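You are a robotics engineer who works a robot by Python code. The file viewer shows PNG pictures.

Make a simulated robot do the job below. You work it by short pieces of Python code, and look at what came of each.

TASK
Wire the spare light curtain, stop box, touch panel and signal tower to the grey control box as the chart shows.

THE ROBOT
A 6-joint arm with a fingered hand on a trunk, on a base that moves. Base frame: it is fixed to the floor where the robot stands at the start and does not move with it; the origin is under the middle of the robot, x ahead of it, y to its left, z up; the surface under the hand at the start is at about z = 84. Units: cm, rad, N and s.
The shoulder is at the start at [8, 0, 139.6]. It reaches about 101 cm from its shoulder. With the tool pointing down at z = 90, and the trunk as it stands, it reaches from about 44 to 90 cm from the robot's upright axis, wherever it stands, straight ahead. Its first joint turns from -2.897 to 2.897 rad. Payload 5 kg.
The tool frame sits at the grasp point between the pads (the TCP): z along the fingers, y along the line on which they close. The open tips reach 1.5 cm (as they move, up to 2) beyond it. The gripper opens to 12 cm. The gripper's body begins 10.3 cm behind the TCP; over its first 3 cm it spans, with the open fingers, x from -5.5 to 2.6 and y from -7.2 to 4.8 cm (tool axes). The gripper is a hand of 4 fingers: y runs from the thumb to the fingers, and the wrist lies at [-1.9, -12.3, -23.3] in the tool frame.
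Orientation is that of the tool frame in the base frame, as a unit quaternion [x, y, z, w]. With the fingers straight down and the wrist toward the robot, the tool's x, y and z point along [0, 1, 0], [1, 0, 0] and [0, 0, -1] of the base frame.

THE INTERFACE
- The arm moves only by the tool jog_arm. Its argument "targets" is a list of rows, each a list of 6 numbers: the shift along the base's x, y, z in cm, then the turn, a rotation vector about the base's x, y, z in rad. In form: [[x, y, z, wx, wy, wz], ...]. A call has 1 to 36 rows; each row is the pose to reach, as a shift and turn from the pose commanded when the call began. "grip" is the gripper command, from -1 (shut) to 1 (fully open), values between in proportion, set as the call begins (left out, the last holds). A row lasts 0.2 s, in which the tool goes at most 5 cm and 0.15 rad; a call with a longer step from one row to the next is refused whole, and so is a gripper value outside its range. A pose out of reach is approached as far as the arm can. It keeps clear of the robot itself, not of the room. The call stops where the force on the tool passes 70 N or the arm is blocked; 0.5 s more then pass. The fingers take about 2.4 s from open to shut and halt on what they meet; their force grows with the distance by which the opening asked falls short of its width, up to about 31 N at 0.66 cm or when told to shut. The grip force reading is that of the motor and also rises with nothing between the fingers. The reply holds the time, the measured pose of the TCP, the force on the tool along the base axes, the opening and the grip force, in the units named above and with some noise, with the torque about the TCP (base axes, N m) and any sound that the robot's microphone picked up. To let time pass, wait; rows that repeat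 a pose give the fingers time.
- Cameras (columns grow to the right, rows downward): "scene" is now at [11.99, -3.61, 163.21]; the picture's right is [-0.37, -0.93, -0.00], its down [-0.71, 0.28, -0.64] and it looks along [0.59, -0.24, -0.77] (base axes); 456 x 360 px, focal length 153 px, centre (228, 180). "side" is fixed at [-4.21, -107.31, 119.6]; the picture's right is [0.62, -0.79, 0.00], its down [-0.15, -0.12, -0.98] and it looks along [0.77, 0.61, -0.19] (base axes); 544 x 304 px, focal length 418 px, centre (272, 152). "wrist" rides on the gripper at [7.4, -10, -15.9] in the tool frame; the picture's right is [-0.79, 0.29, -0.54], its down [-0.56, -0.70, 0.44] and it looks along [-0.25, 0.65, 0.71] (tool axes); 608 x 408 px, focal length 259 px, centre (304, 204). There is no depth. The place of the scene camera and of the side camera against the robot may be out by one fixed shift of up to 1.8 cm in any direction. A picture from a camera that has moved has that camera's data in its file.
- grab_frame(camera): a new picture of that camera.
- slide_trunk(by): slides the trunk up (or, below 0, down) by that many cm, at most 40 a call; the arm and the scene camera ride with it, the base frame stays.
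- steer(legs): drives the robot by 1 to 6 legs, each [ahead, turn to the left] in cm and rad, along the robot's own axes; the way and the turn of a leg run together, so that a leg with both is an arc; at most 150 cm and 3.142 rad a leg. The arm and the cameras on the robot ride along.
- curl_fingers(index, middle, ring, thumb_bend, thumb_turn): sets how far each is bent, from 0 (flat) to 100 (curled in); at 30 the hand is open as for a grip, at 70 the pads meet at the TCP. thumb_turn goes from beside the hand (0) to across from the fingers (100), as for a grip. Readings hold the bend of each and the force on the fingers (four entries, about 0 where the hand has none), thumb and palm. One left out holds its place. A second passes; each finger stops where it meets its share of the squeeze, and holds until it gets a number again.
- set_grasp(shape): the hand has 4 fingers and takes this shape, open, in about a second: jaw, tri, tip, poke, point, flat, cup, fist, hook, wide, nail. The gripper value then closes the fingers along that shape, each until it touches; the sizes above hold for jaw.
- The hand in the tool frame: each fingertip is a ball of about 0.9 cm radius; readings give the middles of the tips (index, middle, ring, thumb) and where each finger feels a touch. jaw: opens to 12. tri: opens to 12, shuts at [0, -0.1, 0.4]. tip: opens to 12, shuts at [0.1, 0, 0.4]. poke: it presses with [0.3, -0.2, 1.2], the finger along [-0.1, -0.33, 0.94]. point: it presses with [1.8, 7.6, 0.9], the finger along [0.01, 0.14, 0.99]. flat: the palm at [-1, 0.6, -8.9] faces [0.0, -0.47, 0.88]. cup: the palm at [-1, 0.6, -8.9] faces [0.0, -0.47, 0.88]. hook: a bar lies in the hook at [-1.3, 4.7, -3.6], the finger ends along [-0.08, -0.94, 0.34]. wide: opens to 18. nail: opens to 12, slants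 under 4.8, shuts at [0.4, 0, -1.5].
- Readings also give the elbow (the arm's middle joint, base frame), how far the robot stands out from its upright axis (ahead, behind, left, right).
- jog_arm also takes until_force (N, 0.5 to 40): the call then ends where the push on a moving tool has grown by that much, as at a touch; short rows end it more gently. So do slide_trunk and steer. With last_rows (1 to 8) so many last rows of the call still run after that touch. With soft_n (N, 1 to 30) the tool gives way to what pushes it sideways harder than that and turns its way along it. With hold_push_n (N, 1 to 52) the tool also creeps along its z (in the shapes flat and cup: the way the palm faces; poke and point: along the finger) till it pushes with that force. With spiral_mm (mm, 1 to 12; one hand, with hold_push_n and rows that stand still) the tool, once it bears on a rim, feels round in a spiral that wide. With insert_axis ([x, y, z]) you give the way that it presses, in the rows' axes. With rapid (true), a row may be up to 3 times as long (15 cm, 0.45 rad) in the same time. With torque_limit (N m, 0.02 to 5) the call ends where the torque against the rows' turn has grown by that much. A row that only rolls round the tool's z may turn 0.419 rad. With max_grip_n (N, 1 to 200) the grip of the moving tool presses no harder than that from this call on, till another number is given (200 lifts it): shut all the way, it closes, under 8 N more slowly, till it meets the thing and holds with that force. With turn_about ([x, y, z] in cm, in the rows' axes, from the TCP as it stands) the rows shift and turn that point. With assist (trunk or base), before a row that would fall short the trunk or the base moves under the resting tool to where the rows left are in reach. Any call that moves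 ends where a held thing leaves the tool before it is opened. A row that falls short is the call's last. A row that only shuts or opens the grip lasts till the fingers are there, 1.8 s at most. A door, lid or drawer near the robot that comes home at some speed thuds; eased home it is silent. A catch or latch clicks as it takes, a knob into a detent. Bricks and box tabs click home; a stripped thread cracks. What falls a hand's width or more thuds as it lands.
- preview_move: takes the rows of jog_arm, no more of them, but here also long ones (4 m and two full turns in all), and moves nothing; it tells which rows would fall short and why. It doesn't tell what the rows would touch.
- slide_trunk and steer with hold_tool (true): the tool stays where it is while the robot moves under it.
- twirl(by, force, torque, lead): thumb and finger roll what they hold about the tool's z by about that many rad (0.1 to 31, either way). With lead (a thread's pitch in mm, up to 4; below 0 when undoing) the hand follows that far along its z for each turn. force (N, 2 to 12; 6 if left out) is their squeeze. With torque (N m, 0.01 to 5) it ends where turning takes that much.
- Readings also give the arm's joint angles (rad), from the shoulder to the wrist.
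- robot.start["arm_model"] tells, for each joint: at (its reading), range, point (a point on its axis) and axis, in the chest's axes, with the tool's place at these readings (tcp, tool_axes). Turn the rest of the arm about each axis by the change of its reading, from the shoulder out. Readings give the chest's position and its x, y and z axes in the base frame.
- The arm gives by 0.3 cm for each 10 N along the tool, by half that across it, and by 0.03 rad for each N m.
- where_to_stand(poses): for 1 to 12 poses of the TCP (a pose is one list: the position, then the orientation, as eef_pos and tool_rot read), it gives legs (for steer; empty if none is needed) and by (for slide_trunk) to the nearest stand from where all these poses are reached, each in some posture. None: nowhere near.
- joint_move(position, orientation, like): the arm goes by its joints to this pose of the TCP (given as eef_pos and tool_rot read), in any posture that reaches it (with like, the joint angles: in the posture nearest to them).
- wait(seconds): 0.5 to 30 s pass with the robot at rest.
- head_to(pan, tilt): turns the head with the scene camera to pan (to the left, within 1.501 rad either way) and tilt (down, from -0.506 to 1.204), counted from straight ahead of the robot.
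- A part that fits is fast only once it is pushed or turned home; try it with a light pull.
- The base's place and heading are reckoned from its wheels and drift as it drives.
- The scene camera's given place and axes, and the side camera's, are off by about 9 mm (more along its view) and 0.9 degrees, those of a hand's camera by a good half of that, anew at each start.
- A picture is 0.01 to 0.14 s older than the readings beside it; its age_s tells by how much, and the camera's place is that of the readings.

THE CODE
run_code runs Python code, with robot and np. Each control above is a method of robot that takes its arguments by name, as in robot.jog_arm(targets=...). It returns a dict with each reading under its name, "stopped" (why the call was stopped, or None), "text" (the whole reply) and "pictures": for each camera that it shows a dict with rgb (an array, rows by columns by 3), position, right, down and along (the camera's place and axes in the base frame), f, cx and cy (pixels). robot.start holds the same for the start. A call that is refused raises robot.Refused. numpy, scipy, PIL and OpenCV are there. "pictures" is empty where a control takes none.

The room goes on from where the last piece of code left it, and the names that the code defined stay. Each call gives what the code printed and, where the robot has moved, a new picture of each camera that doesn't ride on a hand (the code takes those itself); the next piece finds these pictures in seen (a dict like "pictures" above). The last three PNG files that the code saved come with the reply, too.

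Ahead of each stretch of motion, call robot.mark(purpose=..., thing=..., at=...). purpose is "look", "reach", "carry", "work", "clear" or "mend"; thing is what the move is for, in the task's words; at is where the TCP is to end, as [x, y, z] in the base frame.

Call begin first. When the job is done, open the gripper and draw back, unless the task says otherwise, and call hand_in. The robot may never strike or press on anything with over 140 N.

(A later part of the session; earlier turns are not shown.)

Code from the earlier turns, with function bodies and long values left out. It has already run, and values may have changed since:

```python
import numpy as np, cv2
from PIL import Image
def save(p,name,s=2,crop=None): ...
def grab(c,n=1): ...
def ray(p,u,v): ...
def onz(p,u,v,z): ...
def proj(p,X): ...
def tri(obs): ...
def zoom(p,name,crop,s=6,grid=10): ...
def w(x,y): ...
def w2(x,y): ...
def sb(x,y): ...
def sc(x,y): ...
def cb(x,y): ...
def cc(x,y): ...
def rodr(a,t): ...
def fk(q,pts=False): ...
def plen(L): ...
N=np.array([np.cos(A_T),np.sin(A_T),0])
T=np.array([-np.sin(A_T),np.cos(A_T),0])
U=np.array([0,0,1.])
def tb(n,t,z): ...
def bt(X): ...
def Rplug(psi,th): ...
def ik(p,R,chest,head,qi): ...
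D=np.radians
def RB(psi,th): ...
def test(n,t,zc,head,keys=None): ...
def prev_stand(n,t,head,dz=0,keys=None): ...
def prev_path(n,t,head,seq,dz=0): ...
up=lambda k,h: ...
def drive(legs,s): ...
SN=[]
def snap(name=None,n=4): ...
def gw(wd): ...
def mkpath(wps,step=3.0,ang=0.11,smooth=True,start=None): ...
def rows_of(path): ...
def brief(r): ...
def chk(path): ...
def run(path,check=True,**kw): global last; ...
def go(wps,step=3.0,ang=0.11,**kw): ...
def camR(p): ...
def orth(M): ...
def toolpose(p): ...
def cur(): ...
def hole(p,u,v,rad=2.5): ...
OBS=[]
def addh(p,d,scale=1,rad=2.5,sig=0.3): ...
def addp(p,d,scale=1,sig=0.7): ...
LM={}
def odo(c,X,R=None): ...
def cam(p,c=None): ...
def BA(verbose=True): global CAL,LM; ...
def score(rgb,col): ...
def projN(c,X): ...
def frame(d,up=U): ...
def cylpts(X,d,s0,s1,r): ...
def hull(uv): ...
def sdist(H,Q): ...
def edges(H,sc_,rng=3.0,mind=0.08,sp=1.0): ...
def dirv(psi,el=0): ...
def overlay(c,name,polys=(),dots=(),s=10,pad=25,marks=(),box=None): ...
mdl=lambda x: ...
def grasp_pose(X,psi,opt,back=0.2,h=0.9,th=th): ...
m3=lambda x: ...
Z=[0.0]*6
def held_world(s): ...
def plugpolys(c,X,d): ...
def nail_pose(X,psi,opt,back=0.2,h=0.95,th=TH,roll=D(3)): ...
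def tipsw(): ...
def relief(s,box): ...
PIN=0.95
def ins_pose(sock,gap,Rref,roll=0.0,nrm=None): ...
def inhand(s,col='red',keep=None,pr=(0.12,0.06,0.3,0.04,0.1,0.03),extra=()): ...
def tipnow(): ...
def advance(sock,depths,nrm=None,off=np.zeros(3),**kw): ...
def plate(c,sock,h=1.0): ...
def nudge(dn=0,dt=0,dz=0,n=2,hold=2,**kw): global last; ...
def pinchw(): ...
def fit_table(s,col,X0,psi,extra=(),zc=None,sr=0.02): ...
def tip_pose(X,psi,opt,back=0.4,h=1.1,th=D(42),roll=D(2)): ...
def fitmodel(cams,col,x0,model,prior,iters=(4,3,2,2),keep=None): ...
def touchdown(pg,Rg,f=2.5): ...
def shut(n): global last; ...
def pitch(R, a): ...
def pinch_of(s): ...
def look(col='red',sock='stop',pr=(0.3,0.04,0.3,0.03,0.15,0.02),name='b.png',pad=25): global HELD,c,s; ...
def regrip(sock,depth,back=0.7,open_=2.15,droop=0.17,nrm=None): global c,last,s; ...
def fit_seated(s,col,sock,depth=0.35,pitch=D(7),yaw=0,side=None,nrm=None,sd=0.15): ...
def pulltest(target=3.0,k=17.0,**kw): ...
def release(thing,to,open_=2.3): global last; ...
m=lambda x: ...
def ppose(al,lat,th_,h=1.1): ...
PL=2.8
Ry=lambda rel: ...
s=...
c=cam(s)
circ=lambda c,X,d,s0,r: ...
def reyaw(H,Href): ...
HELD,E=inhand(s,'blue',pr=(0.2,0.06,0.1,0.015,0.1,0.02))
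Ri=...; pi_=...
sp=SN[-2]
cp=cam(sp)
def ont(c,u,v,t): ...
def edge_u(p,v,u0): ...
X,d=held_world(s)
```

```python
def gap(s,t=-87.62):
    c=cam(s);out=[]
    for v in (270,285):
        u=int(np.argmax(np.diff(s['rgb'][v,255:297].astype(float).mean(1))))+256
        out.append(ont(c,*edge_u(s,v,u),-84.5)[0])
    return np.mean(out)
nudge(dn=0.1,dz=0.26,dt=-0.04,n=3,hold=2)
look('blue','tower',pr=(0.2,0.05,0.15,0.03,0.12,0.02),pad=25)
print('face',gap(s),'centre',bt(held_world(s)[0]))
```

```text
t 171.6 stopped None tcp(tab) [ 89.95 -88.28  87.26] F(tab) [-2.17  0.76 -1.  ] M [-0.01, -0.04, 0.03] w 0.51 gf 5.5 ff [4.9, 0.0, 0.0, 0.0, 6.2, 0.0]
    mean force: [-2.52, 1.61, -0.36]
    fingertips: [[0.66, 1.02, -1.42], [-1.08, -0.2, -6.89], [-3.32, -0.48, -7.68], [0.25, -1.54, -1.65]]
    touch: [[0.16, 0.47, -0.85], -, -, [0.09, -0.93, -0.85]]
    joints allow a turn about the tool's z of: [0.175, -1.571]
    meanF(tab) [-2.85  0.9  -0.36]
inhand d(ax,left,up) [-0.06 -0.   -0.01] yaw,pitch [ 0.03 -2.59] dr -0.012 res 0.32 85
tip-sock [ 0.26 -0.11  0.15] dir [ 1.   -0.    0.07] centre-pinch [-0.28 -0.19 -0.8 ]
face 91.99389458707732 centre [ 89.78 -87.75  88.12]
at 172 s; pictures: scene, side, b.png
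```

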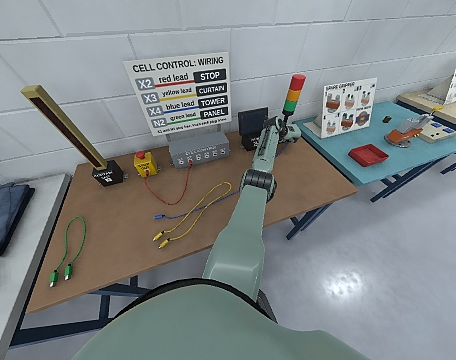

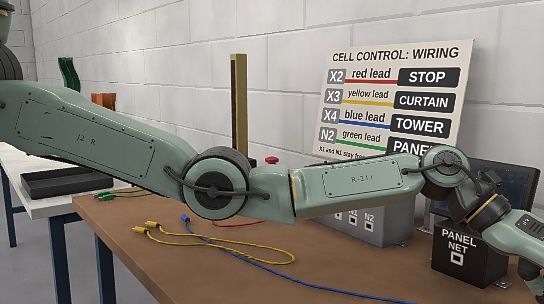

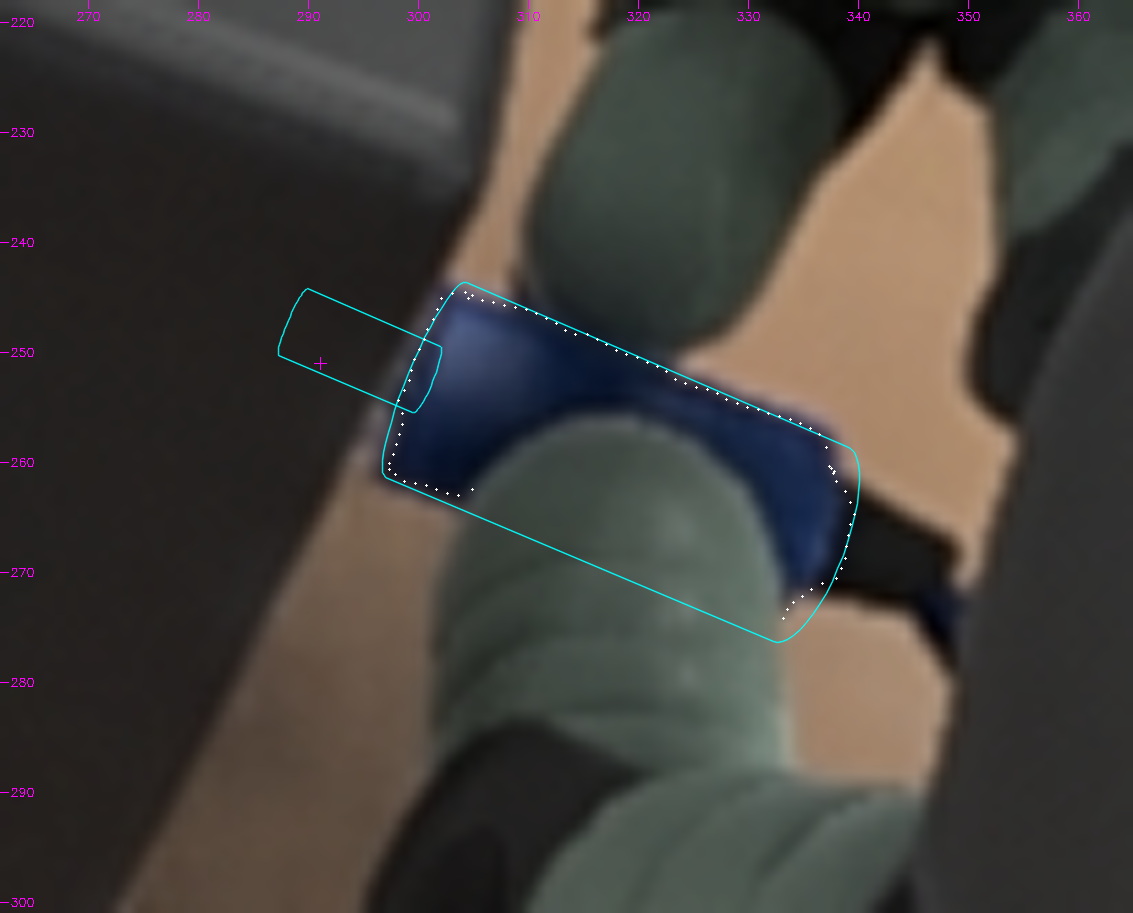

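```python
LM['tower']=tb(91.95,-87.68,88.12)
dv=tb(-0.72,0.1,-1.3)
rows=[Z]*2+[[*map(float,dv*k),0,0,0] for k in (0.3,0.7,1,1)]
last=robot.jog_arm(targets=rows,grip=gw(2.1));brief(last)
s=snap(n=1);c=cam(s)
X,d,E,dep=fit_seated(s,'blue','tower',depth=0.2,pitch=D(12),yaw=D(-4));print('axis-pinch',bt(X-0.55*d-pinch_of(s)),bt(X))
overlay(c,'b.png',plugpolys(c,X,d),[E],marks=[proj(c,LM['tower'])]+[proj(c,s['tcp']+s['R']@s['tips'][i]) for i in (0,3)],pad=25,s=11)
```

```text
t 173.8 stopped None tcp(tab) [ 89.37 -88.12  86.2 ] F(tab) [0.06 0.53 1.7 ] M [0.01, 0.01, 0.0] w 2.13 gf 0.1 ff [0.0, 0.1, 0.0, 0.1, 0.1, 0.1]
    fingertips: [[0.44, 1.98, -1.48], [-1.14, -0.37, -5.4], [-3.31, -0.78, -6.7], [0.2, -2.01, -1.53]]
    joints allow a turn about the tool's z of: [0.175, -1.571]
seated depth 0.09 yaw,pitch [-4.38  6.2 ] off [-0.03  0.04] dr -0.027 res 0.43 119
axis-pinch [-0.03  0.2   0.09] [ 89.71 -87.54  87.92]
at 174 s; pictures: scene, side, b.png
```

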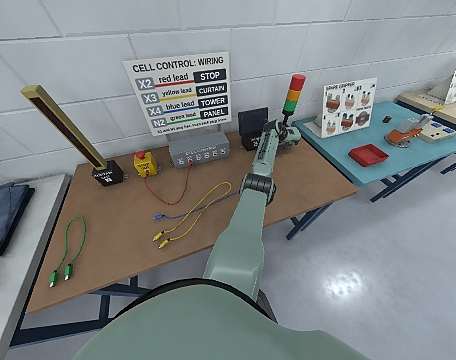

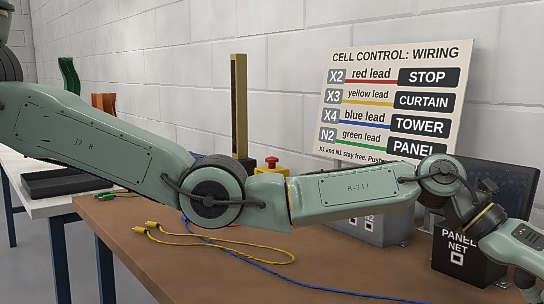

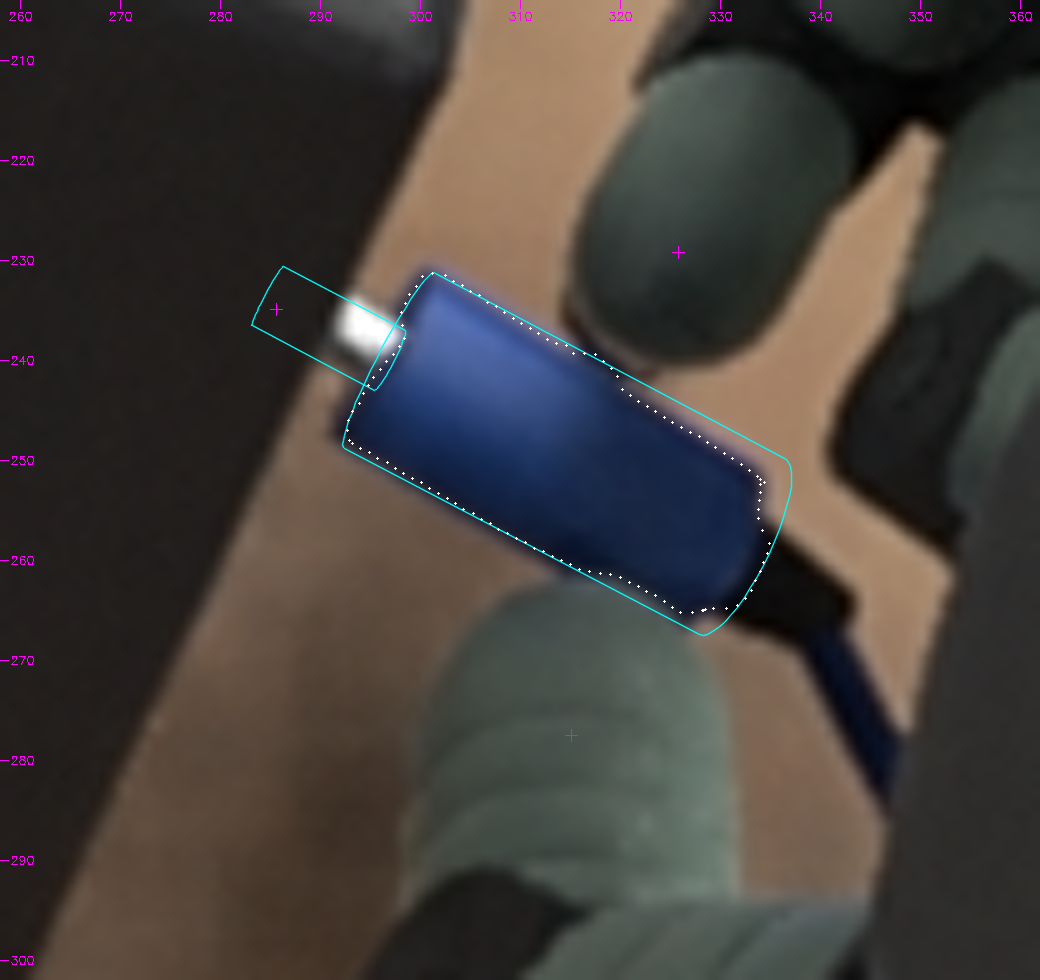

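```python
shut(24)
s=snap(n=1);pn=pinch_of(s);dv=bt(LM['tower']-pn);print('pinch',bt(pn),dv)
nudge(dn=0.25,dt=dv[1],dz=dv[2],n=2,hold=2)
look_=snap(n=1);print('pinch',bt(pinch_of(look_)))
c=cam(look_);overlay(c,'b.png',plugpolys(c,LM['tower']+(0.3-PIN-PL/2)*N,N),marks=[proj(c,look_['tcp']+look_['R']@look_['tips'][i]) for i in (0,3)],pad=25,s=11)
```

```text
t 174.9 stopped None tcp(tab) [ 89.34 -88.15  86.2 ] F(tab) [ 0.56 -0.16  0.1 ] M [-0.02, 0.02, -0.04] w 1.03 gf 24.2 ff [15.6, 0.1, 0.0, 0.0, 15.0, 0.0]
    mean force: [-0.21, 0.14, 0.21]
    fingertips: [[0.48, 1.11, -1.59], [-1.1, -0.52, -5.94], [-3.31, -0.85, -6.86], [0.37, -1.52, -1.77]]
    touch: [[0.57, 0.59, -1.6], -, -, [0.32, -0.86, -1.92]]
    joints allow a turn about the tool's z of: [0.175, -1.571]
[array([ 89.21, -88.79,  88.18]), array([ 89.26, -86.21,  87.63])]
pinch [ 89.24 -87.5   87.91] [ 2.71 -0.18  0.21]
t 176.0 stopped None tcp(tab) [ 89.41 -88.29  86.13] F(tab) [-2.73 -0.63 -0.4 ] M [-0.01, 0.0, 0.01] w 0.81 gf 24.5 ff [20.3, 0.0, 0.0, 0.0, 20.2, 0.1]
    mean force: [-3.3, 0.75, -0.5]
    fingertips: [[0.45, 1.15, -1.47], [-1.13, -0.24, -6.98], [-3.32, -0.59, -7.82], [0.19, -1.41, -1.84]]
    touch: [[0.57, 0.6, -1.45], -, -, [0.16, -0.74, -1.77]]
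    joints allow a turn about the tool's z of: [0.175, -1.571]
    meanF(tab) [-3.38 -0.14 -0.5 ]
pinch [ 89.14 -87.72  87.9 ]
at 176 s; pictures: scene, side, b.png
```

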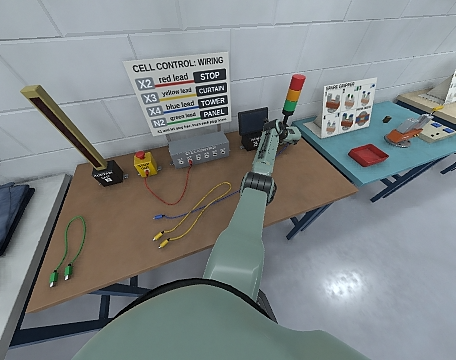

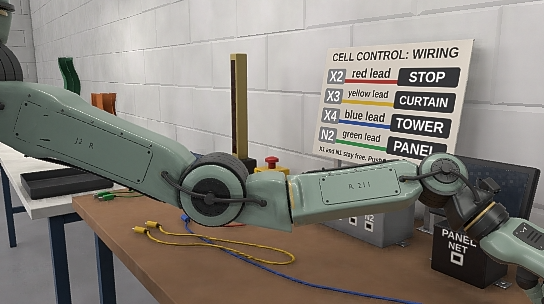

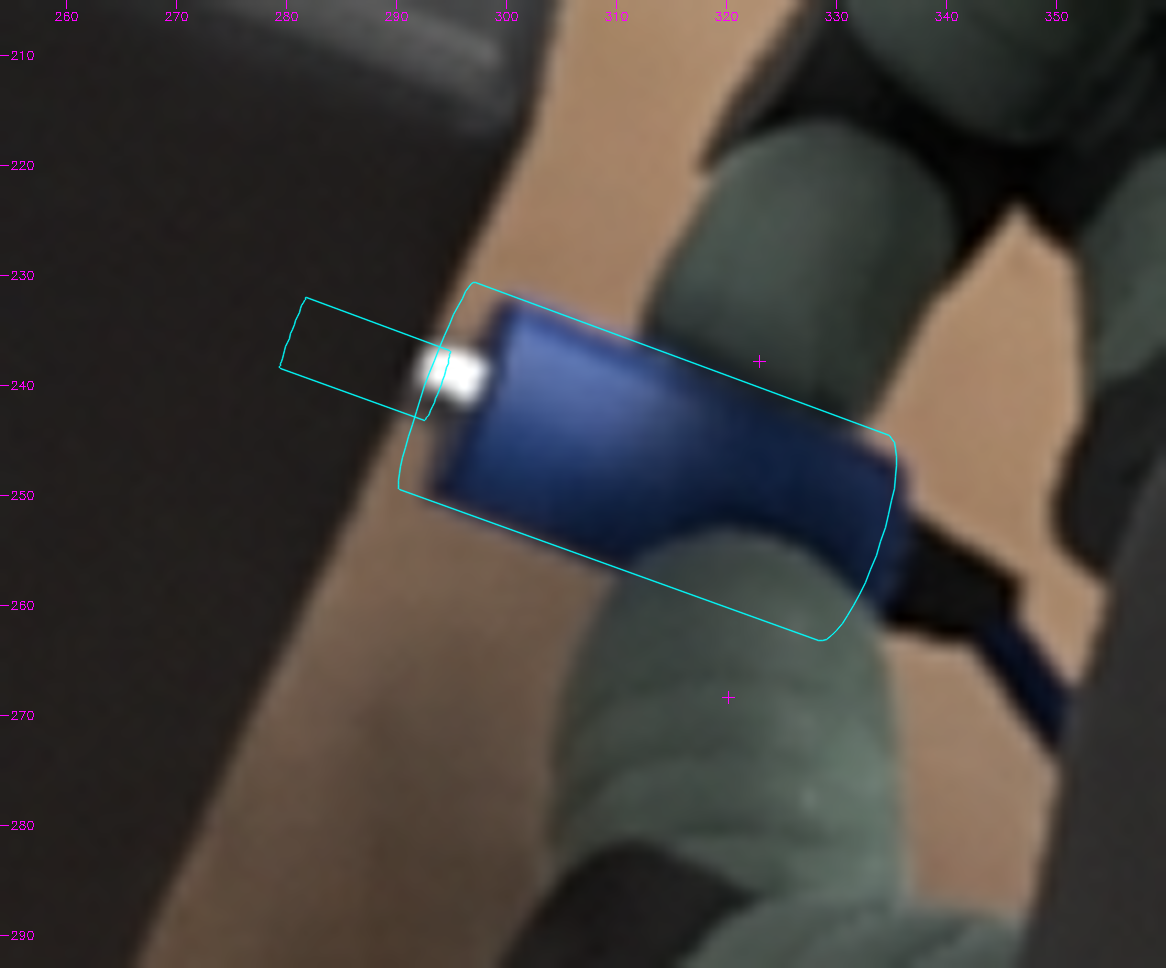

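```python
nudge(dn=1.3,dz=0.15,n=8,hold=2,until_force=16)
s=snap(n=1);c=cam(s);print('pinch',bt(pinch_of(s)))
overlay(c,'b.png',plugpolys(c,LM['tower']-PL/2*N,N),marks=[proj(c,s['tcp']+s['R']@s['tips'][i]) for i in (0,3)],pad=25,s=11)
```

```text
t 178.2 stopped stopped in row 8: the force on the tool changed by as much as was asked; the commanded pose now lies on the row's line, as far along as the tool got tcp(tab) [ 89.76 -88.6   86.19] F(tab) [-7.27 -0.3   1.4 ] M [-0.04, -0.13, -0.02] w 0.85 gf 24.3 ff [20.9, 0.1, 0.1, 0.1, 22.0, 0.0]
    fingertips: [[0.45, 1.15, -1.47], [-1.13, -0.24, -6.98], [-3.32, -0.59, -7.82], [-0.07, -1.39, -2.01]]
    touch: [[0.44, 0.65, -1.68], -, -, [0.14, -0.72, -1.82]]
    joints allow a turn about the tool's z of: [0.175, -1.396]
    stopped in row 8: the force on the tool changed by as much as was asked; the commanded pose now lies on the row's line, as far along as the tool got
pinch [ 89.51 -88.01  87.84]
at 178 s; pictures: scene, side, b.png
```

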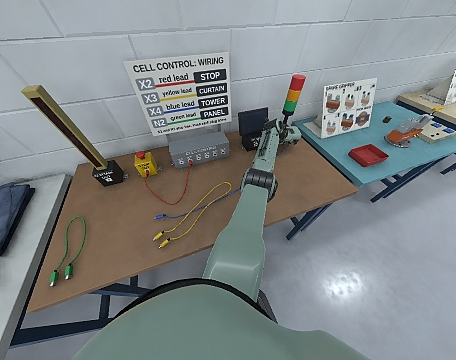

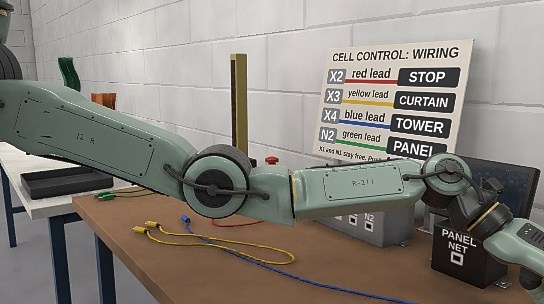

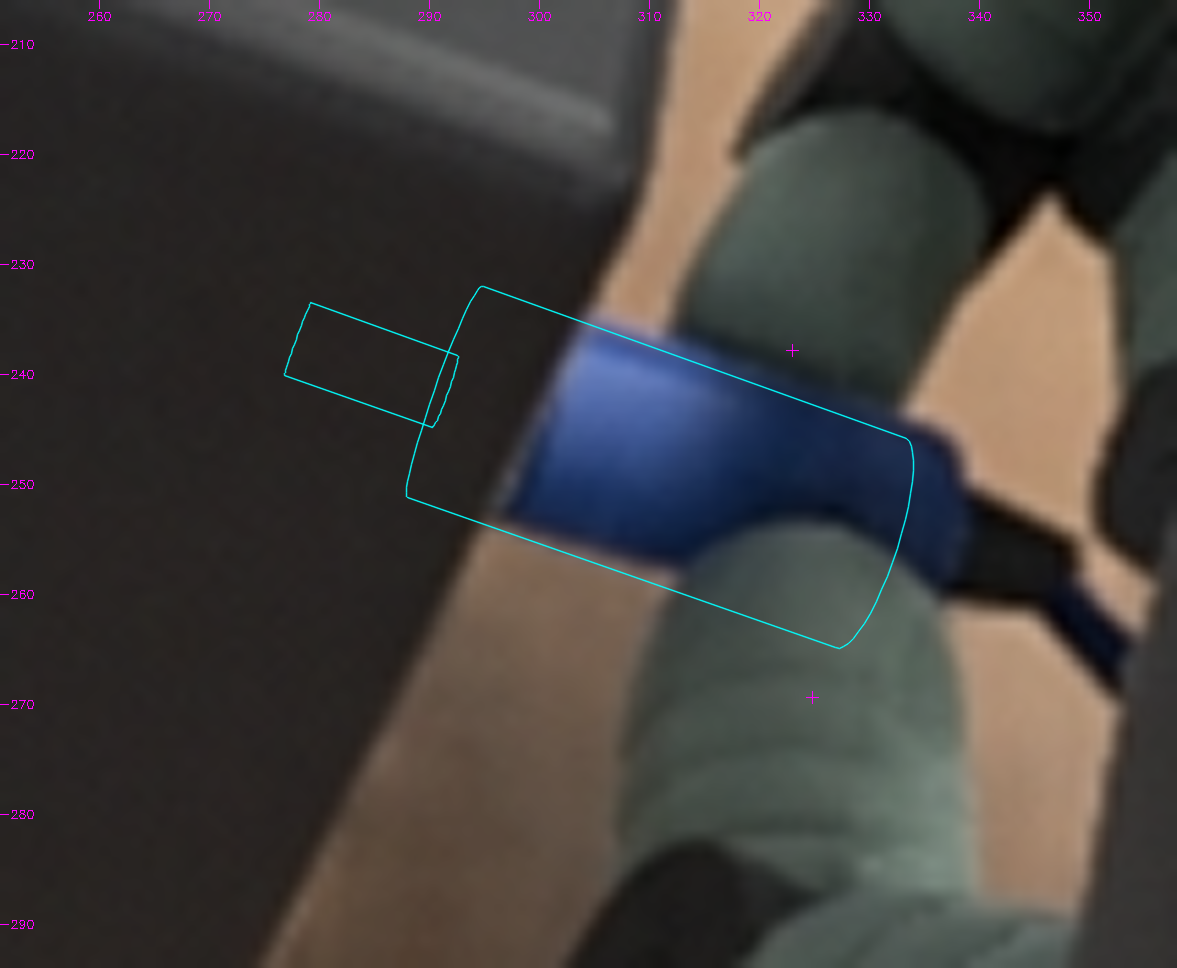

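```python
nudge(dt=0.3,dz=0.05,n=2,hold=2,grip=-1,max_grip_n=28)
s=snap(n=1);print('pinch',bt(pinch_of(s)))
nudge(dn=0.8,dt=0.15,n=6,hold=2,until_force=15)
s=snap(n=1);c=cam(s);print('pinch',bt(pinch_of(s)))
overlay(c,'b.png',plugpolys(c,LM['tower']-PL/2*N,N),marks=[proj(c,s['tcp']+s['R']@s['tips'][i]) for i in (0,3)],pad=25,s=11)
```

```text
t 179.2 stopped None tcp(tab) [ 89.73 -88.55  86.2 ] F(tab) [-5.29 -2.26  0.  ] M [-0.05, -0.11, 0.01] w 0.84 gf 28.1 ff [24.4, 0.1, 0.1, 0.0, 23.1, 0.0]
    mean force: [-5.69, -0.27, 1.79]
    fingertips: [[0.45, 1.15, -1.47], [-1.13, -0.24, -6.98], [-3.32, -0.59, -7.82], [-0.07, -1.39, -2.01]]
    touch: [[0.41, 0.58, -1.59], -, -, [0.11, -0.68, -1.84]]
    joints allow a turn about the tool's z of: [0.175, -1.571]
    meanF(tab) [-5.42 -1.74  1.79]
pinch [ 89.63 -88.02  88.  ]
t 181.0 stopped None tcp(tab) [ 90.08 -88.56  86.28] F(tab) [-20.39  -1.98  -0.9 ] M [-0.02, -0.33, 0.01] w 0.84 gf 27.7 ff [22.7, 0.0, 0.0, 0.1, 22.8, 0.0]
    mean force: [-19.58, 3.02, 0.27]
    fingertips: [[0.45, 1.15, -1.47], [-1.13, -0.24, -6.98], [-3.32, -0.59, -7.82], [-0.06, -1.29, -1.84]]
    touch: [[0.4, 0.63, -1.64], -, -, [-0.06, -0.73, -1.77]]
    joints allow a turn about the tool's z of: [0.0, -1.396]
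    meanF(tab) [-19.69  -2.18   0.27]
pinch [ 89.77 -88.02  87.8 ]
at 181 s; pictures: scene, side, b.png
```

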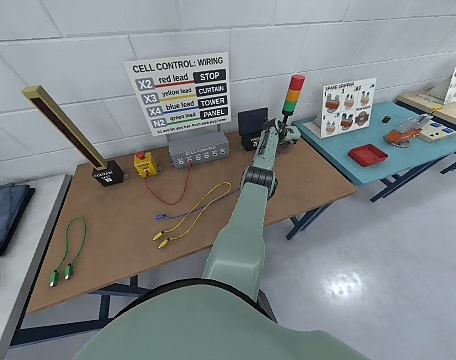

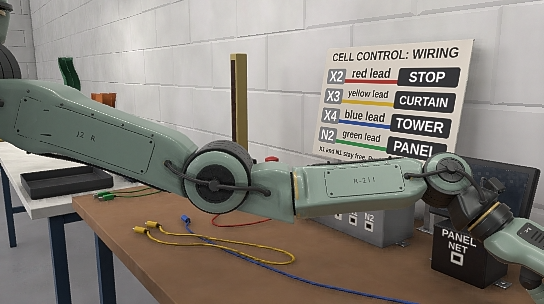

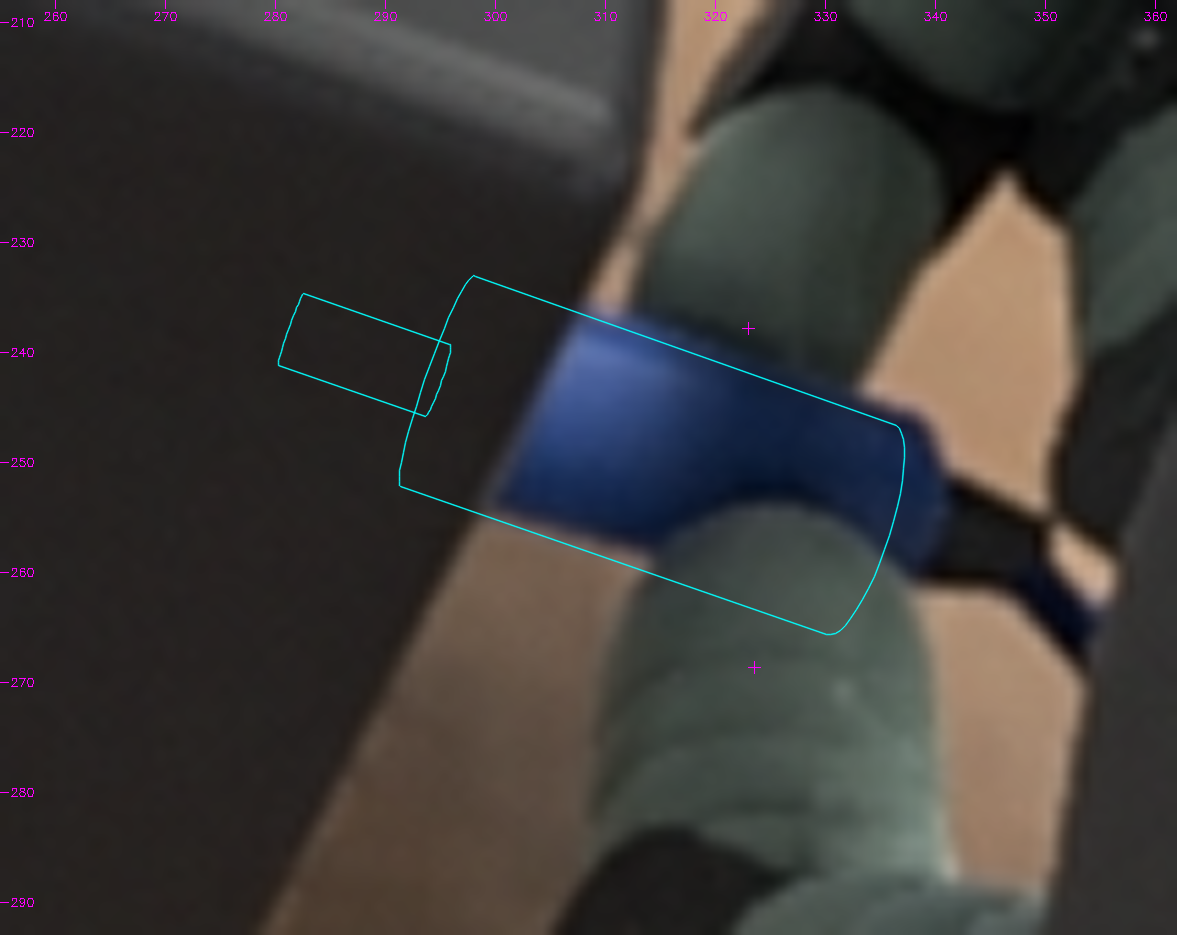

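```python
nudge(dn=-0.3,dt=0.45,dz=0.12,n=4,hold=3)
s=snap(n=1);c=cam(s);print('pinch',bt(pinch_of(s)))
overlay(c,'b.png',plugpolys(c,LM['tower']-PL/2*N,N),marks=[proj(c,s['tcp']+s['R']@s['tips'][i]) for i in (0,3)],pad=25,s=11)
print(last['joint angles'])
```

```text
t 182.5 stopped None tcp(tab) [ 90.16 -88.16  86.29] F(tab) [-6.73 -6.17  0.1 ] M [0.06, -0.12, -0.09] w 0.79 gf 28.1 ff [27.5, 0.0, 0.1, 0.1, 21.3, 0.1]
    mean force: [-8.81, -4.5, -0.19]
    fingertips: [[0.51, 1.27, -1.45], [-1.13, -0.24, -6.98], [-3.32, -0.59, -7.82], [0.24, -1.35, -1.92]]
    touch: [[0.51, 0.64, -1.46], -, -, [0.29, -0.65, -1.8]]
    joints allow a turn about the tool's z of: [0.175, -1.571]
    heard: snap
    meanF(tab) [-7.33 -6.64 -0.19]
pinch [ 90.05 -87.47  88.07]
[0.693, 1.073, 0.0, 0.62, -0.677, -0.993, 1.237]
at 183 s; pictures: scene, side, b.png
```

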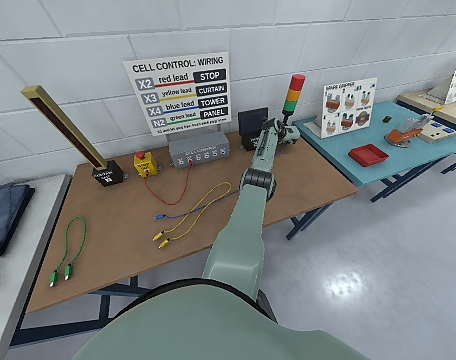

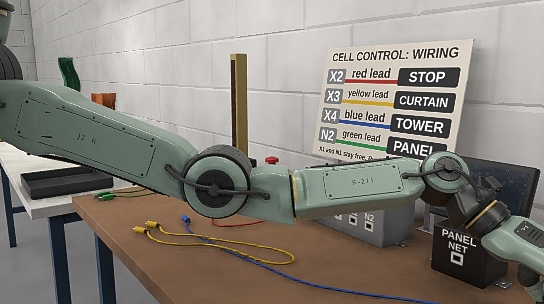

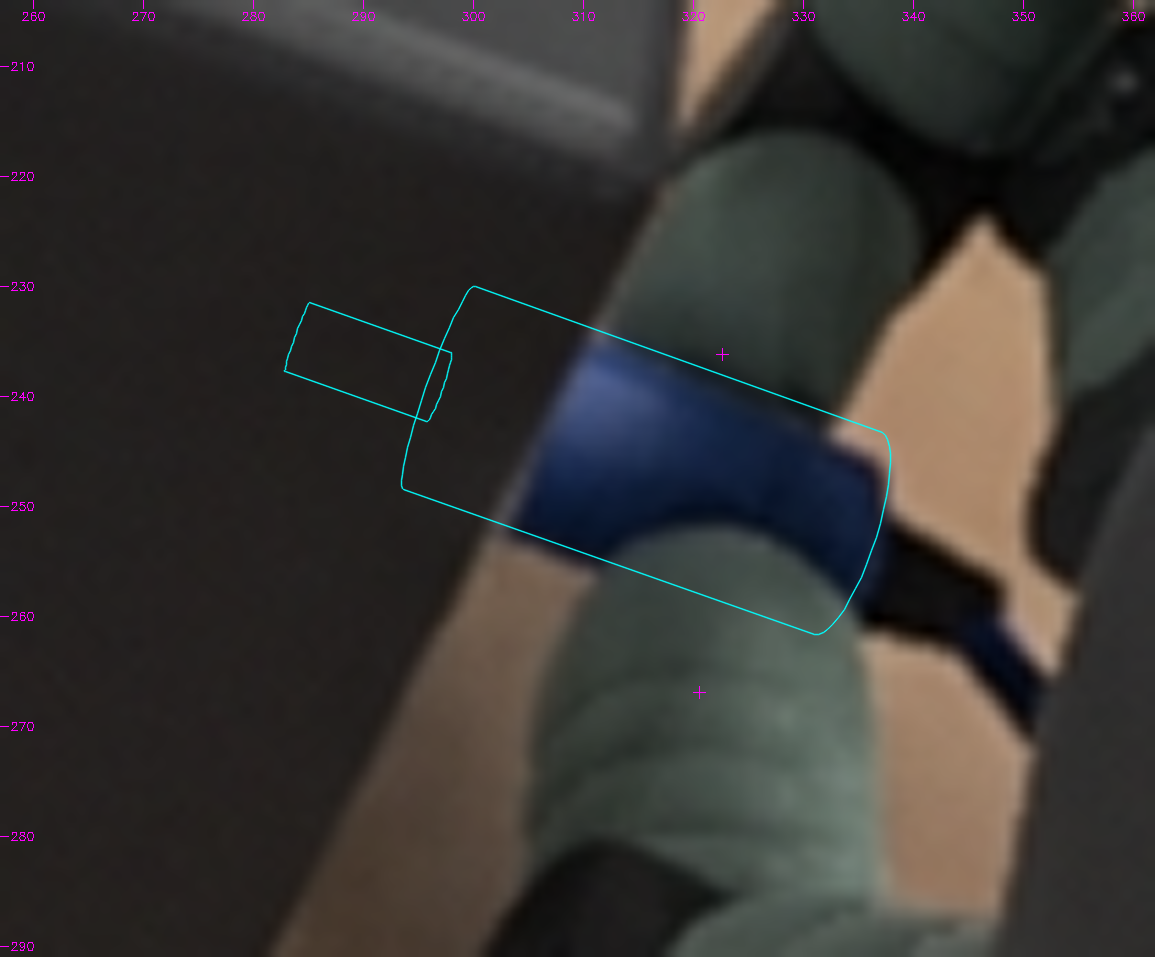

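```python
s=snap('a.png',n=2)
```

```text
at 183 s; pictures: a.png
```

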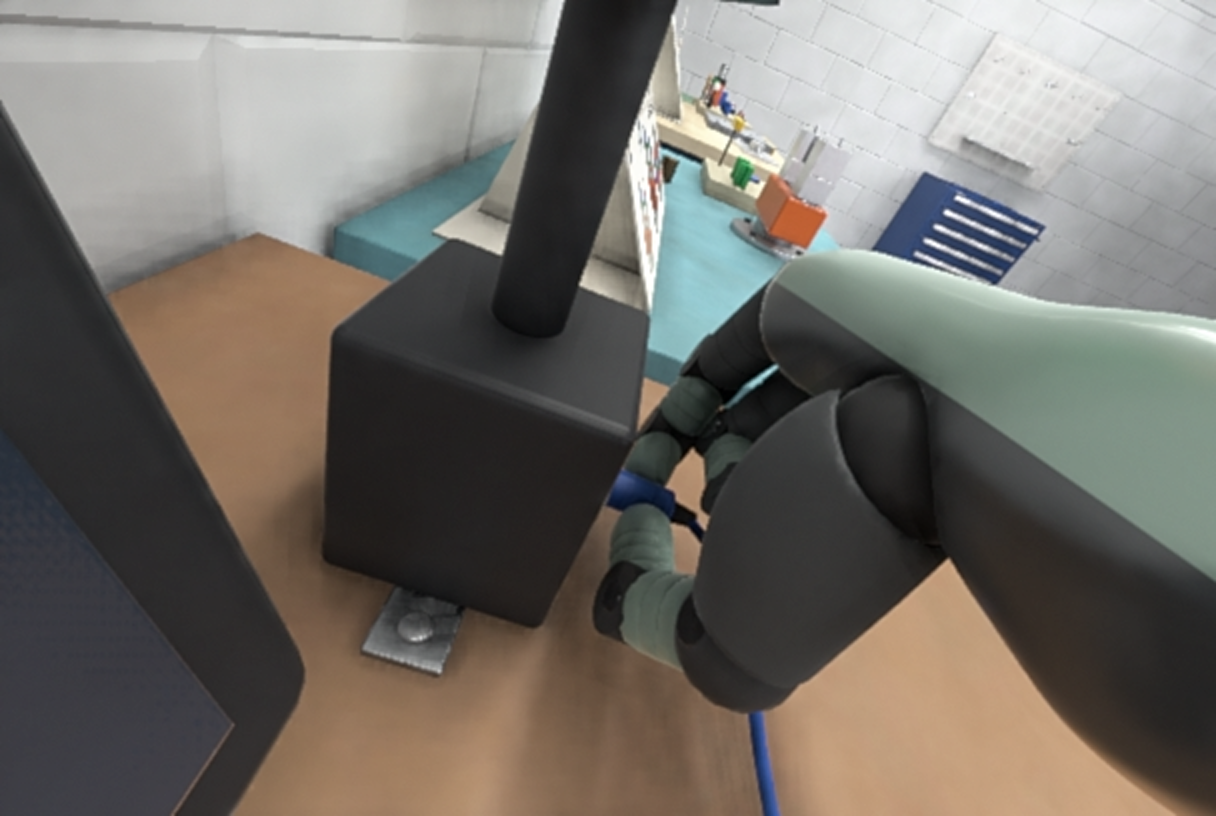

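```python
p,R=cur()
robot.mark(purpose="work",thing="blue plug in signal tower (light pull check)",at=list(map(float,p+tb(-0.55,-0.15,0))))
n0=bt(np.array(last['eef_pos']))
nudge(dn=-0.55,dt=-0.15,n=4,hold=3)
print(bt(np.array(last['eef_pos']))-n0, bt(pinchw()))
```

```text
t 184.0 stopped None tcp(tab) [ 90.09 -88.09  86.25] F(tab) [ 1.5  -4.78  0.  ] M [0.06, 0.02, -0.13] w 0.75 gf 28.2 ff [27.0, 0.0, 0.1, 0.1, 22.6, 0.0]
    mean force: [0.36, -5.32, -0.32]
    fingertips: [[0.48, 1.34, -1.36], [-1.13, -0.24, -6.98], [-3.32, -0.59, -7.82], [0.21, -1.31, -1.7]]
    touch: [[0.48, 0.73, -1.5], -, -, [0.16, -0.62, -1.83]]
    joints allow a turn about the tool's z of: [0.175, -1.571]
    meanF(tab) [ 1.73 -5.04 -0.32]
[-0.07  0.06 -0.04] [ 89.91 -87.63  87.94]
at 184 s; pictures: scene, side
```

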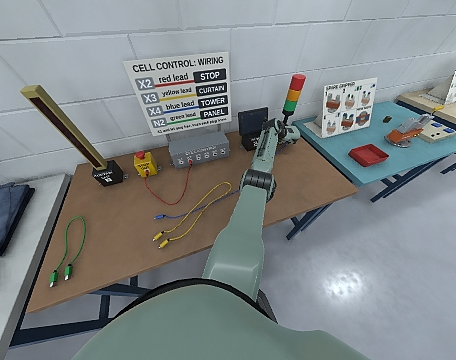

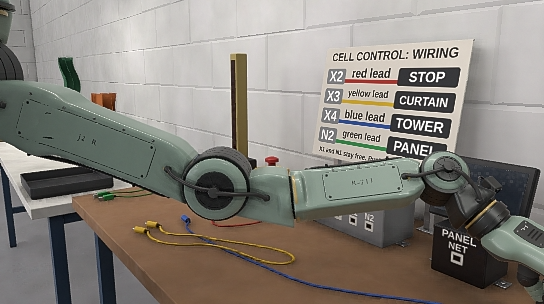

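```python
n0=bt(np.array(last['eef_pos']))
nudge(dn=-0.13,dt=-0.13,n=2,hold=3)
print(bt(np.array(last['eef_pos']))-n0, bt(pinchw()))
s2=snap(n=2)
a=np.hstack([s['rgb'][200:300,270:380],s2['rgb'][200:300,270:380]]);Image.fromarray(cv2.resize(a,None,fx=6,fy=6,interpolation=cv2.INTER_CUBIC)).save('a.png')
```

```text
t 185.1 stopped None tcp(tab) [ 90.07 -88.1   86.25] F(tab) [ 5.85 -5.57 -0.7 ] M [0.12, 0.08, -0.15] w 0.71 gf 28.0 ff [27.2, 0.0, 0.0, 0.0, 22.4, 0.0]
    mean force: [3.47, -6.36, -0.72]
    fingertips: [[0.48, 1.34, -1.36], [-1.13, -0.24, -6.98], [-3.32, -0.59, -7.82], [0.21, -1.31, -1.7]]
    touch: [[0.47, 0.63, -1.47], -, -, [0.23, -0.58, -1.87]]
    joints allow a turn about the tool's z of: [0.175, -1.571]
    meanF(tab) [ 5.01 -5.24 -0.72]
[-0.02 -0.01  0.  ] [ 89.89 -87.63  87.94]
at 185 s; pictures: scene, side, a.png
```

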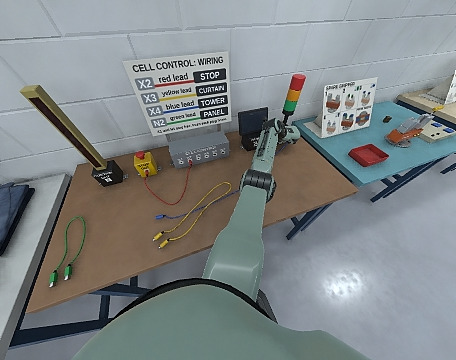

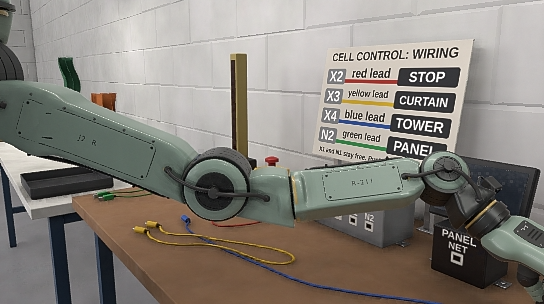

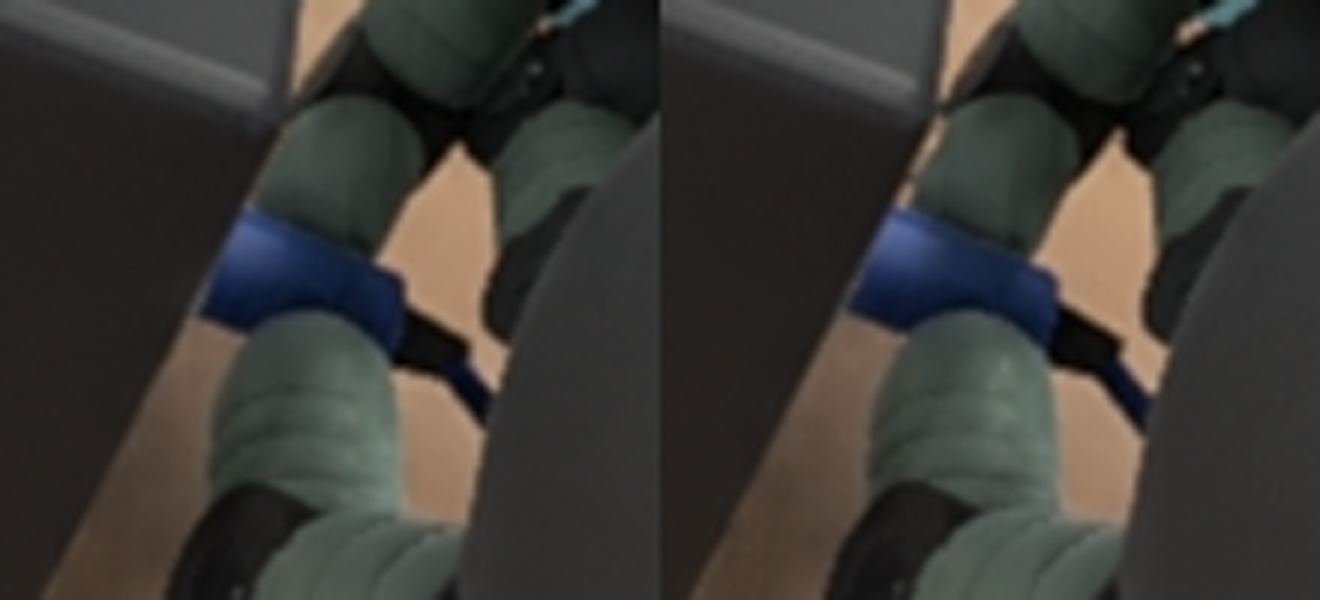

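```python
p,R=cur()
to=p+tb(-12,0,4)
pth=mkpath([(p+tb(-2.0,-0.1,1.6),R),(p+tb(-6,-0.1,3.2),R),(to,R)],step=2.5)
print(chk(pth))
release("blue plug in signal tower",to)
print(tipsw())
p,R=cur()
go([(p+tb(-2.0,-0.1,1.6),R),(p+tb(-6,-0.1,3.2),R),(to,R)],step=2.5,until_force=None) if False else go([(p+tb(-2.0,-0.1,1.6),R),(p+tb(-6,-0.1,3.2),R),(to,R)],step=2.5)
s=snap('a.png',n=2)
print(last['text'])
```

```text
every row is in reach
t 187.2 stopped None tcp(tab) [ 89.85 -88.02  86.15] F(tab) [ 0.33  0.3  -0.9 ] M [-0.02, -0.03, -0.01] w 2.44 gf 0.1 ff [0.0, 0.0, 0.1, 0.1, 0.0, 0.0]
    mean force: [-0.31, -0.62, 0.28]
    fingertips: [[0.39, 2.1, -1.48], [-1.09, -0.52, -5.51], [-3.27, -0.88, -6.58], [0.26, -2.08, -1.61]]
    joints allow a turn about the tool's z of: [0.175, -1.571]
[array([ 89.82, -89.72,  88.22]), array([ 90.  , -85.66,  87.22])]
t 189.1 stopped None tcp(tab) [ 78.23 -88.03  90.43] F(tab) [ 0.07  0.12 -0.5 ] M [-0.04, 0.0, -0.02] w 2.44 gf 0.0 ff [0.0, 0.1, 0.0, 0.1, 0.0, 0.0]
    fingertips: [[0.39, 2.1, -1.48], [-1.09, -0.52, -5.51], [-3.27, -0.88, -6.58], [0.26, -2.08, -1.61]]
    joints allow a turn about the tool's z of: [1.047, -2.269]
time: 189.1
eef_pos: [52.6, -105.37, 90.43]
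tool_rot: [0.969, -0.15, 0.127, 0.153]
force: [0.1, 0.1, -0.5]
moment: [-0.04, 0.0, -0.02]
gripper_width: 2.44
grasp_force: 0.0
shape: nail
bend: [72.0, 93.0, 95.0, 48.0, 100.0]
finger forces: [0.0, 0.1, 0.0, 0.1, 0.0, 0.0]
fingertips: [[0.39, 2.1, -1.48], [-1.09, -0.52, -5.51], [-3.27, -0.88, -6.58], [0.26, -2.08, -1.61]]
joint angles: [0.812, 0.789, 0.0, 1.328, -0.482, -1.286, 0.873]
elbow: [34.26, -58.93, 93.34]
joints allow a turn about the tool's z of: [1.047, -2.269]
trunk travel left (down, up): [-47.6, 36.4]
robot x, y, heading: [10.69, -29.64, -0.233]
stands out: [63.2, 29.6, 33.8, 69.8]
chest position: [10.71, -30.0, 119.71]
chest axes: [[0.9738, -0.2276, -0.0001], [0.2276, 0.9738, 0.0002], [0.0, -0.0002, 1.0]]
head pan, tilt: [-0.38, 0.876]
at 189 s; pictures: scene, side, a.png
```

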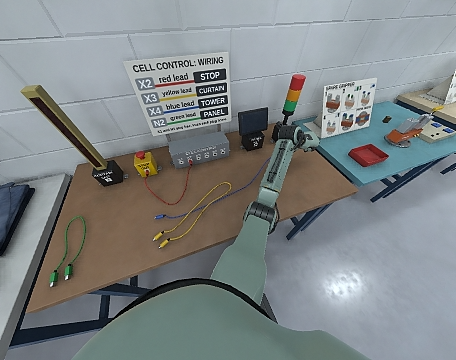

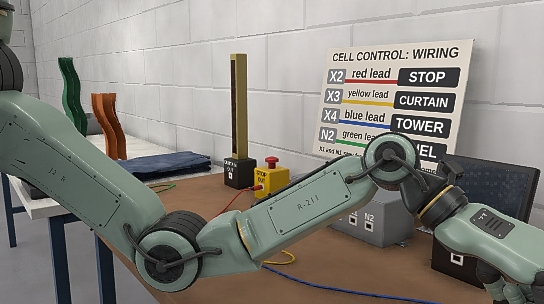

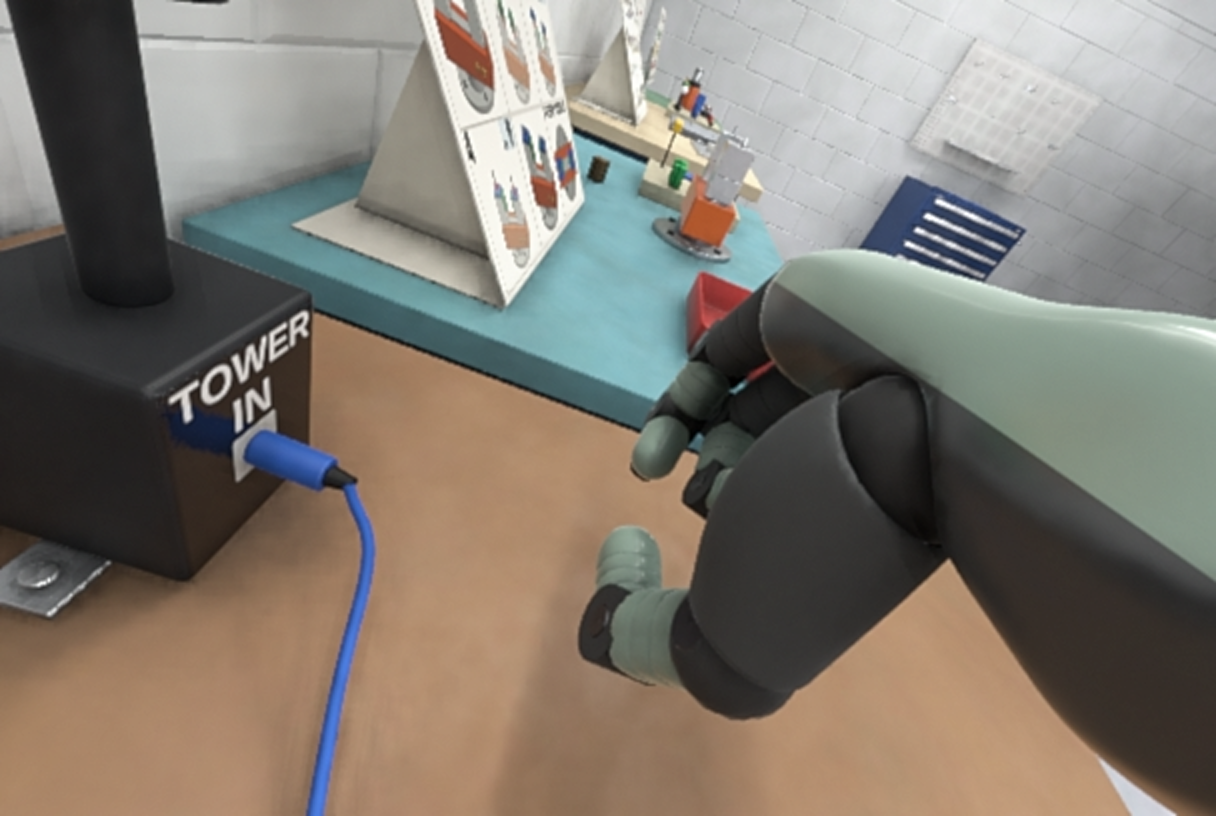

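```python
p,R=cur()
robot.mark(purpose="clear",thing="signal tower",at=list(map(float,p+13*U)))
last=robot.slide_trunk(by=13);brief(last)
sc=grab('scene',4);sd=grab('side',4)
zoom(sc,'a.png',(40,150,260,300),6)
zoom(sd,'b.png',(90,170,400,304),4)
print(last['text'])
```

```text
t 191.2 stopped None tcp(tab) [ 78.09 -88.16 103.28] F(tab) [ 0.25 -0.55  0.2 ] M [0.04, -0.02, 0.0] w 2.44 gf 0.0 ff [0.0, 0.0, 0.0, 0.0, 0.1, 0.0]
    fingertips: [[0.39, 2.1, -1.48], [-1.09, -0.52, -5.51], [-3.27, -0.88, -6.58], [0.26, -2.08, -1.61]]
time: 191.2
eef_pos: [52.43, -105.46, 103.28]
tool_rot: [0.969, -0.15, 0.126, 0.151]
force: [0.1, -0.6, 0.2]
moment: [0.04, -0.02, 0.0]
gripper_width: 2.44
grasp_force: 0.0
shape: nail
bend: [72.0, 93.0, 95.0, 48.0, 100.0]
finger forces: [0.0, 0.0, 0.0, 0.0, 0.1, 0.0]
fingertips: [[0.39, 2.1, -1.48], [-1.09, -0.52, -5.51], [-3.27, -0.88, -6.58], [0.26, -2.08, -1.61]]
joint angles: [0.812, 0.789, 0.0, 1.33, -0.483, -1.288, 0.873]
elbow: [34.38, -59.25, 106.82]
trunk travel left (down, up): [-60.6, 23.4]
robot x, y, heading: [10.69, -29.64, -0.233]
stands out: [63.2, 29.6, 33.8, 69.8]
chest position: [10.64, -30.03, 132.75]
chest axes: [[0.9738, -0.2276, -0.0003], [0.2276, 0.9738, 0.0004], [0.0002, -0.0005, 1.0]]
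head pan, tilt: [-0.38, 0.876]
at 191 s; pictures: scene, side, a.png, b.png
```

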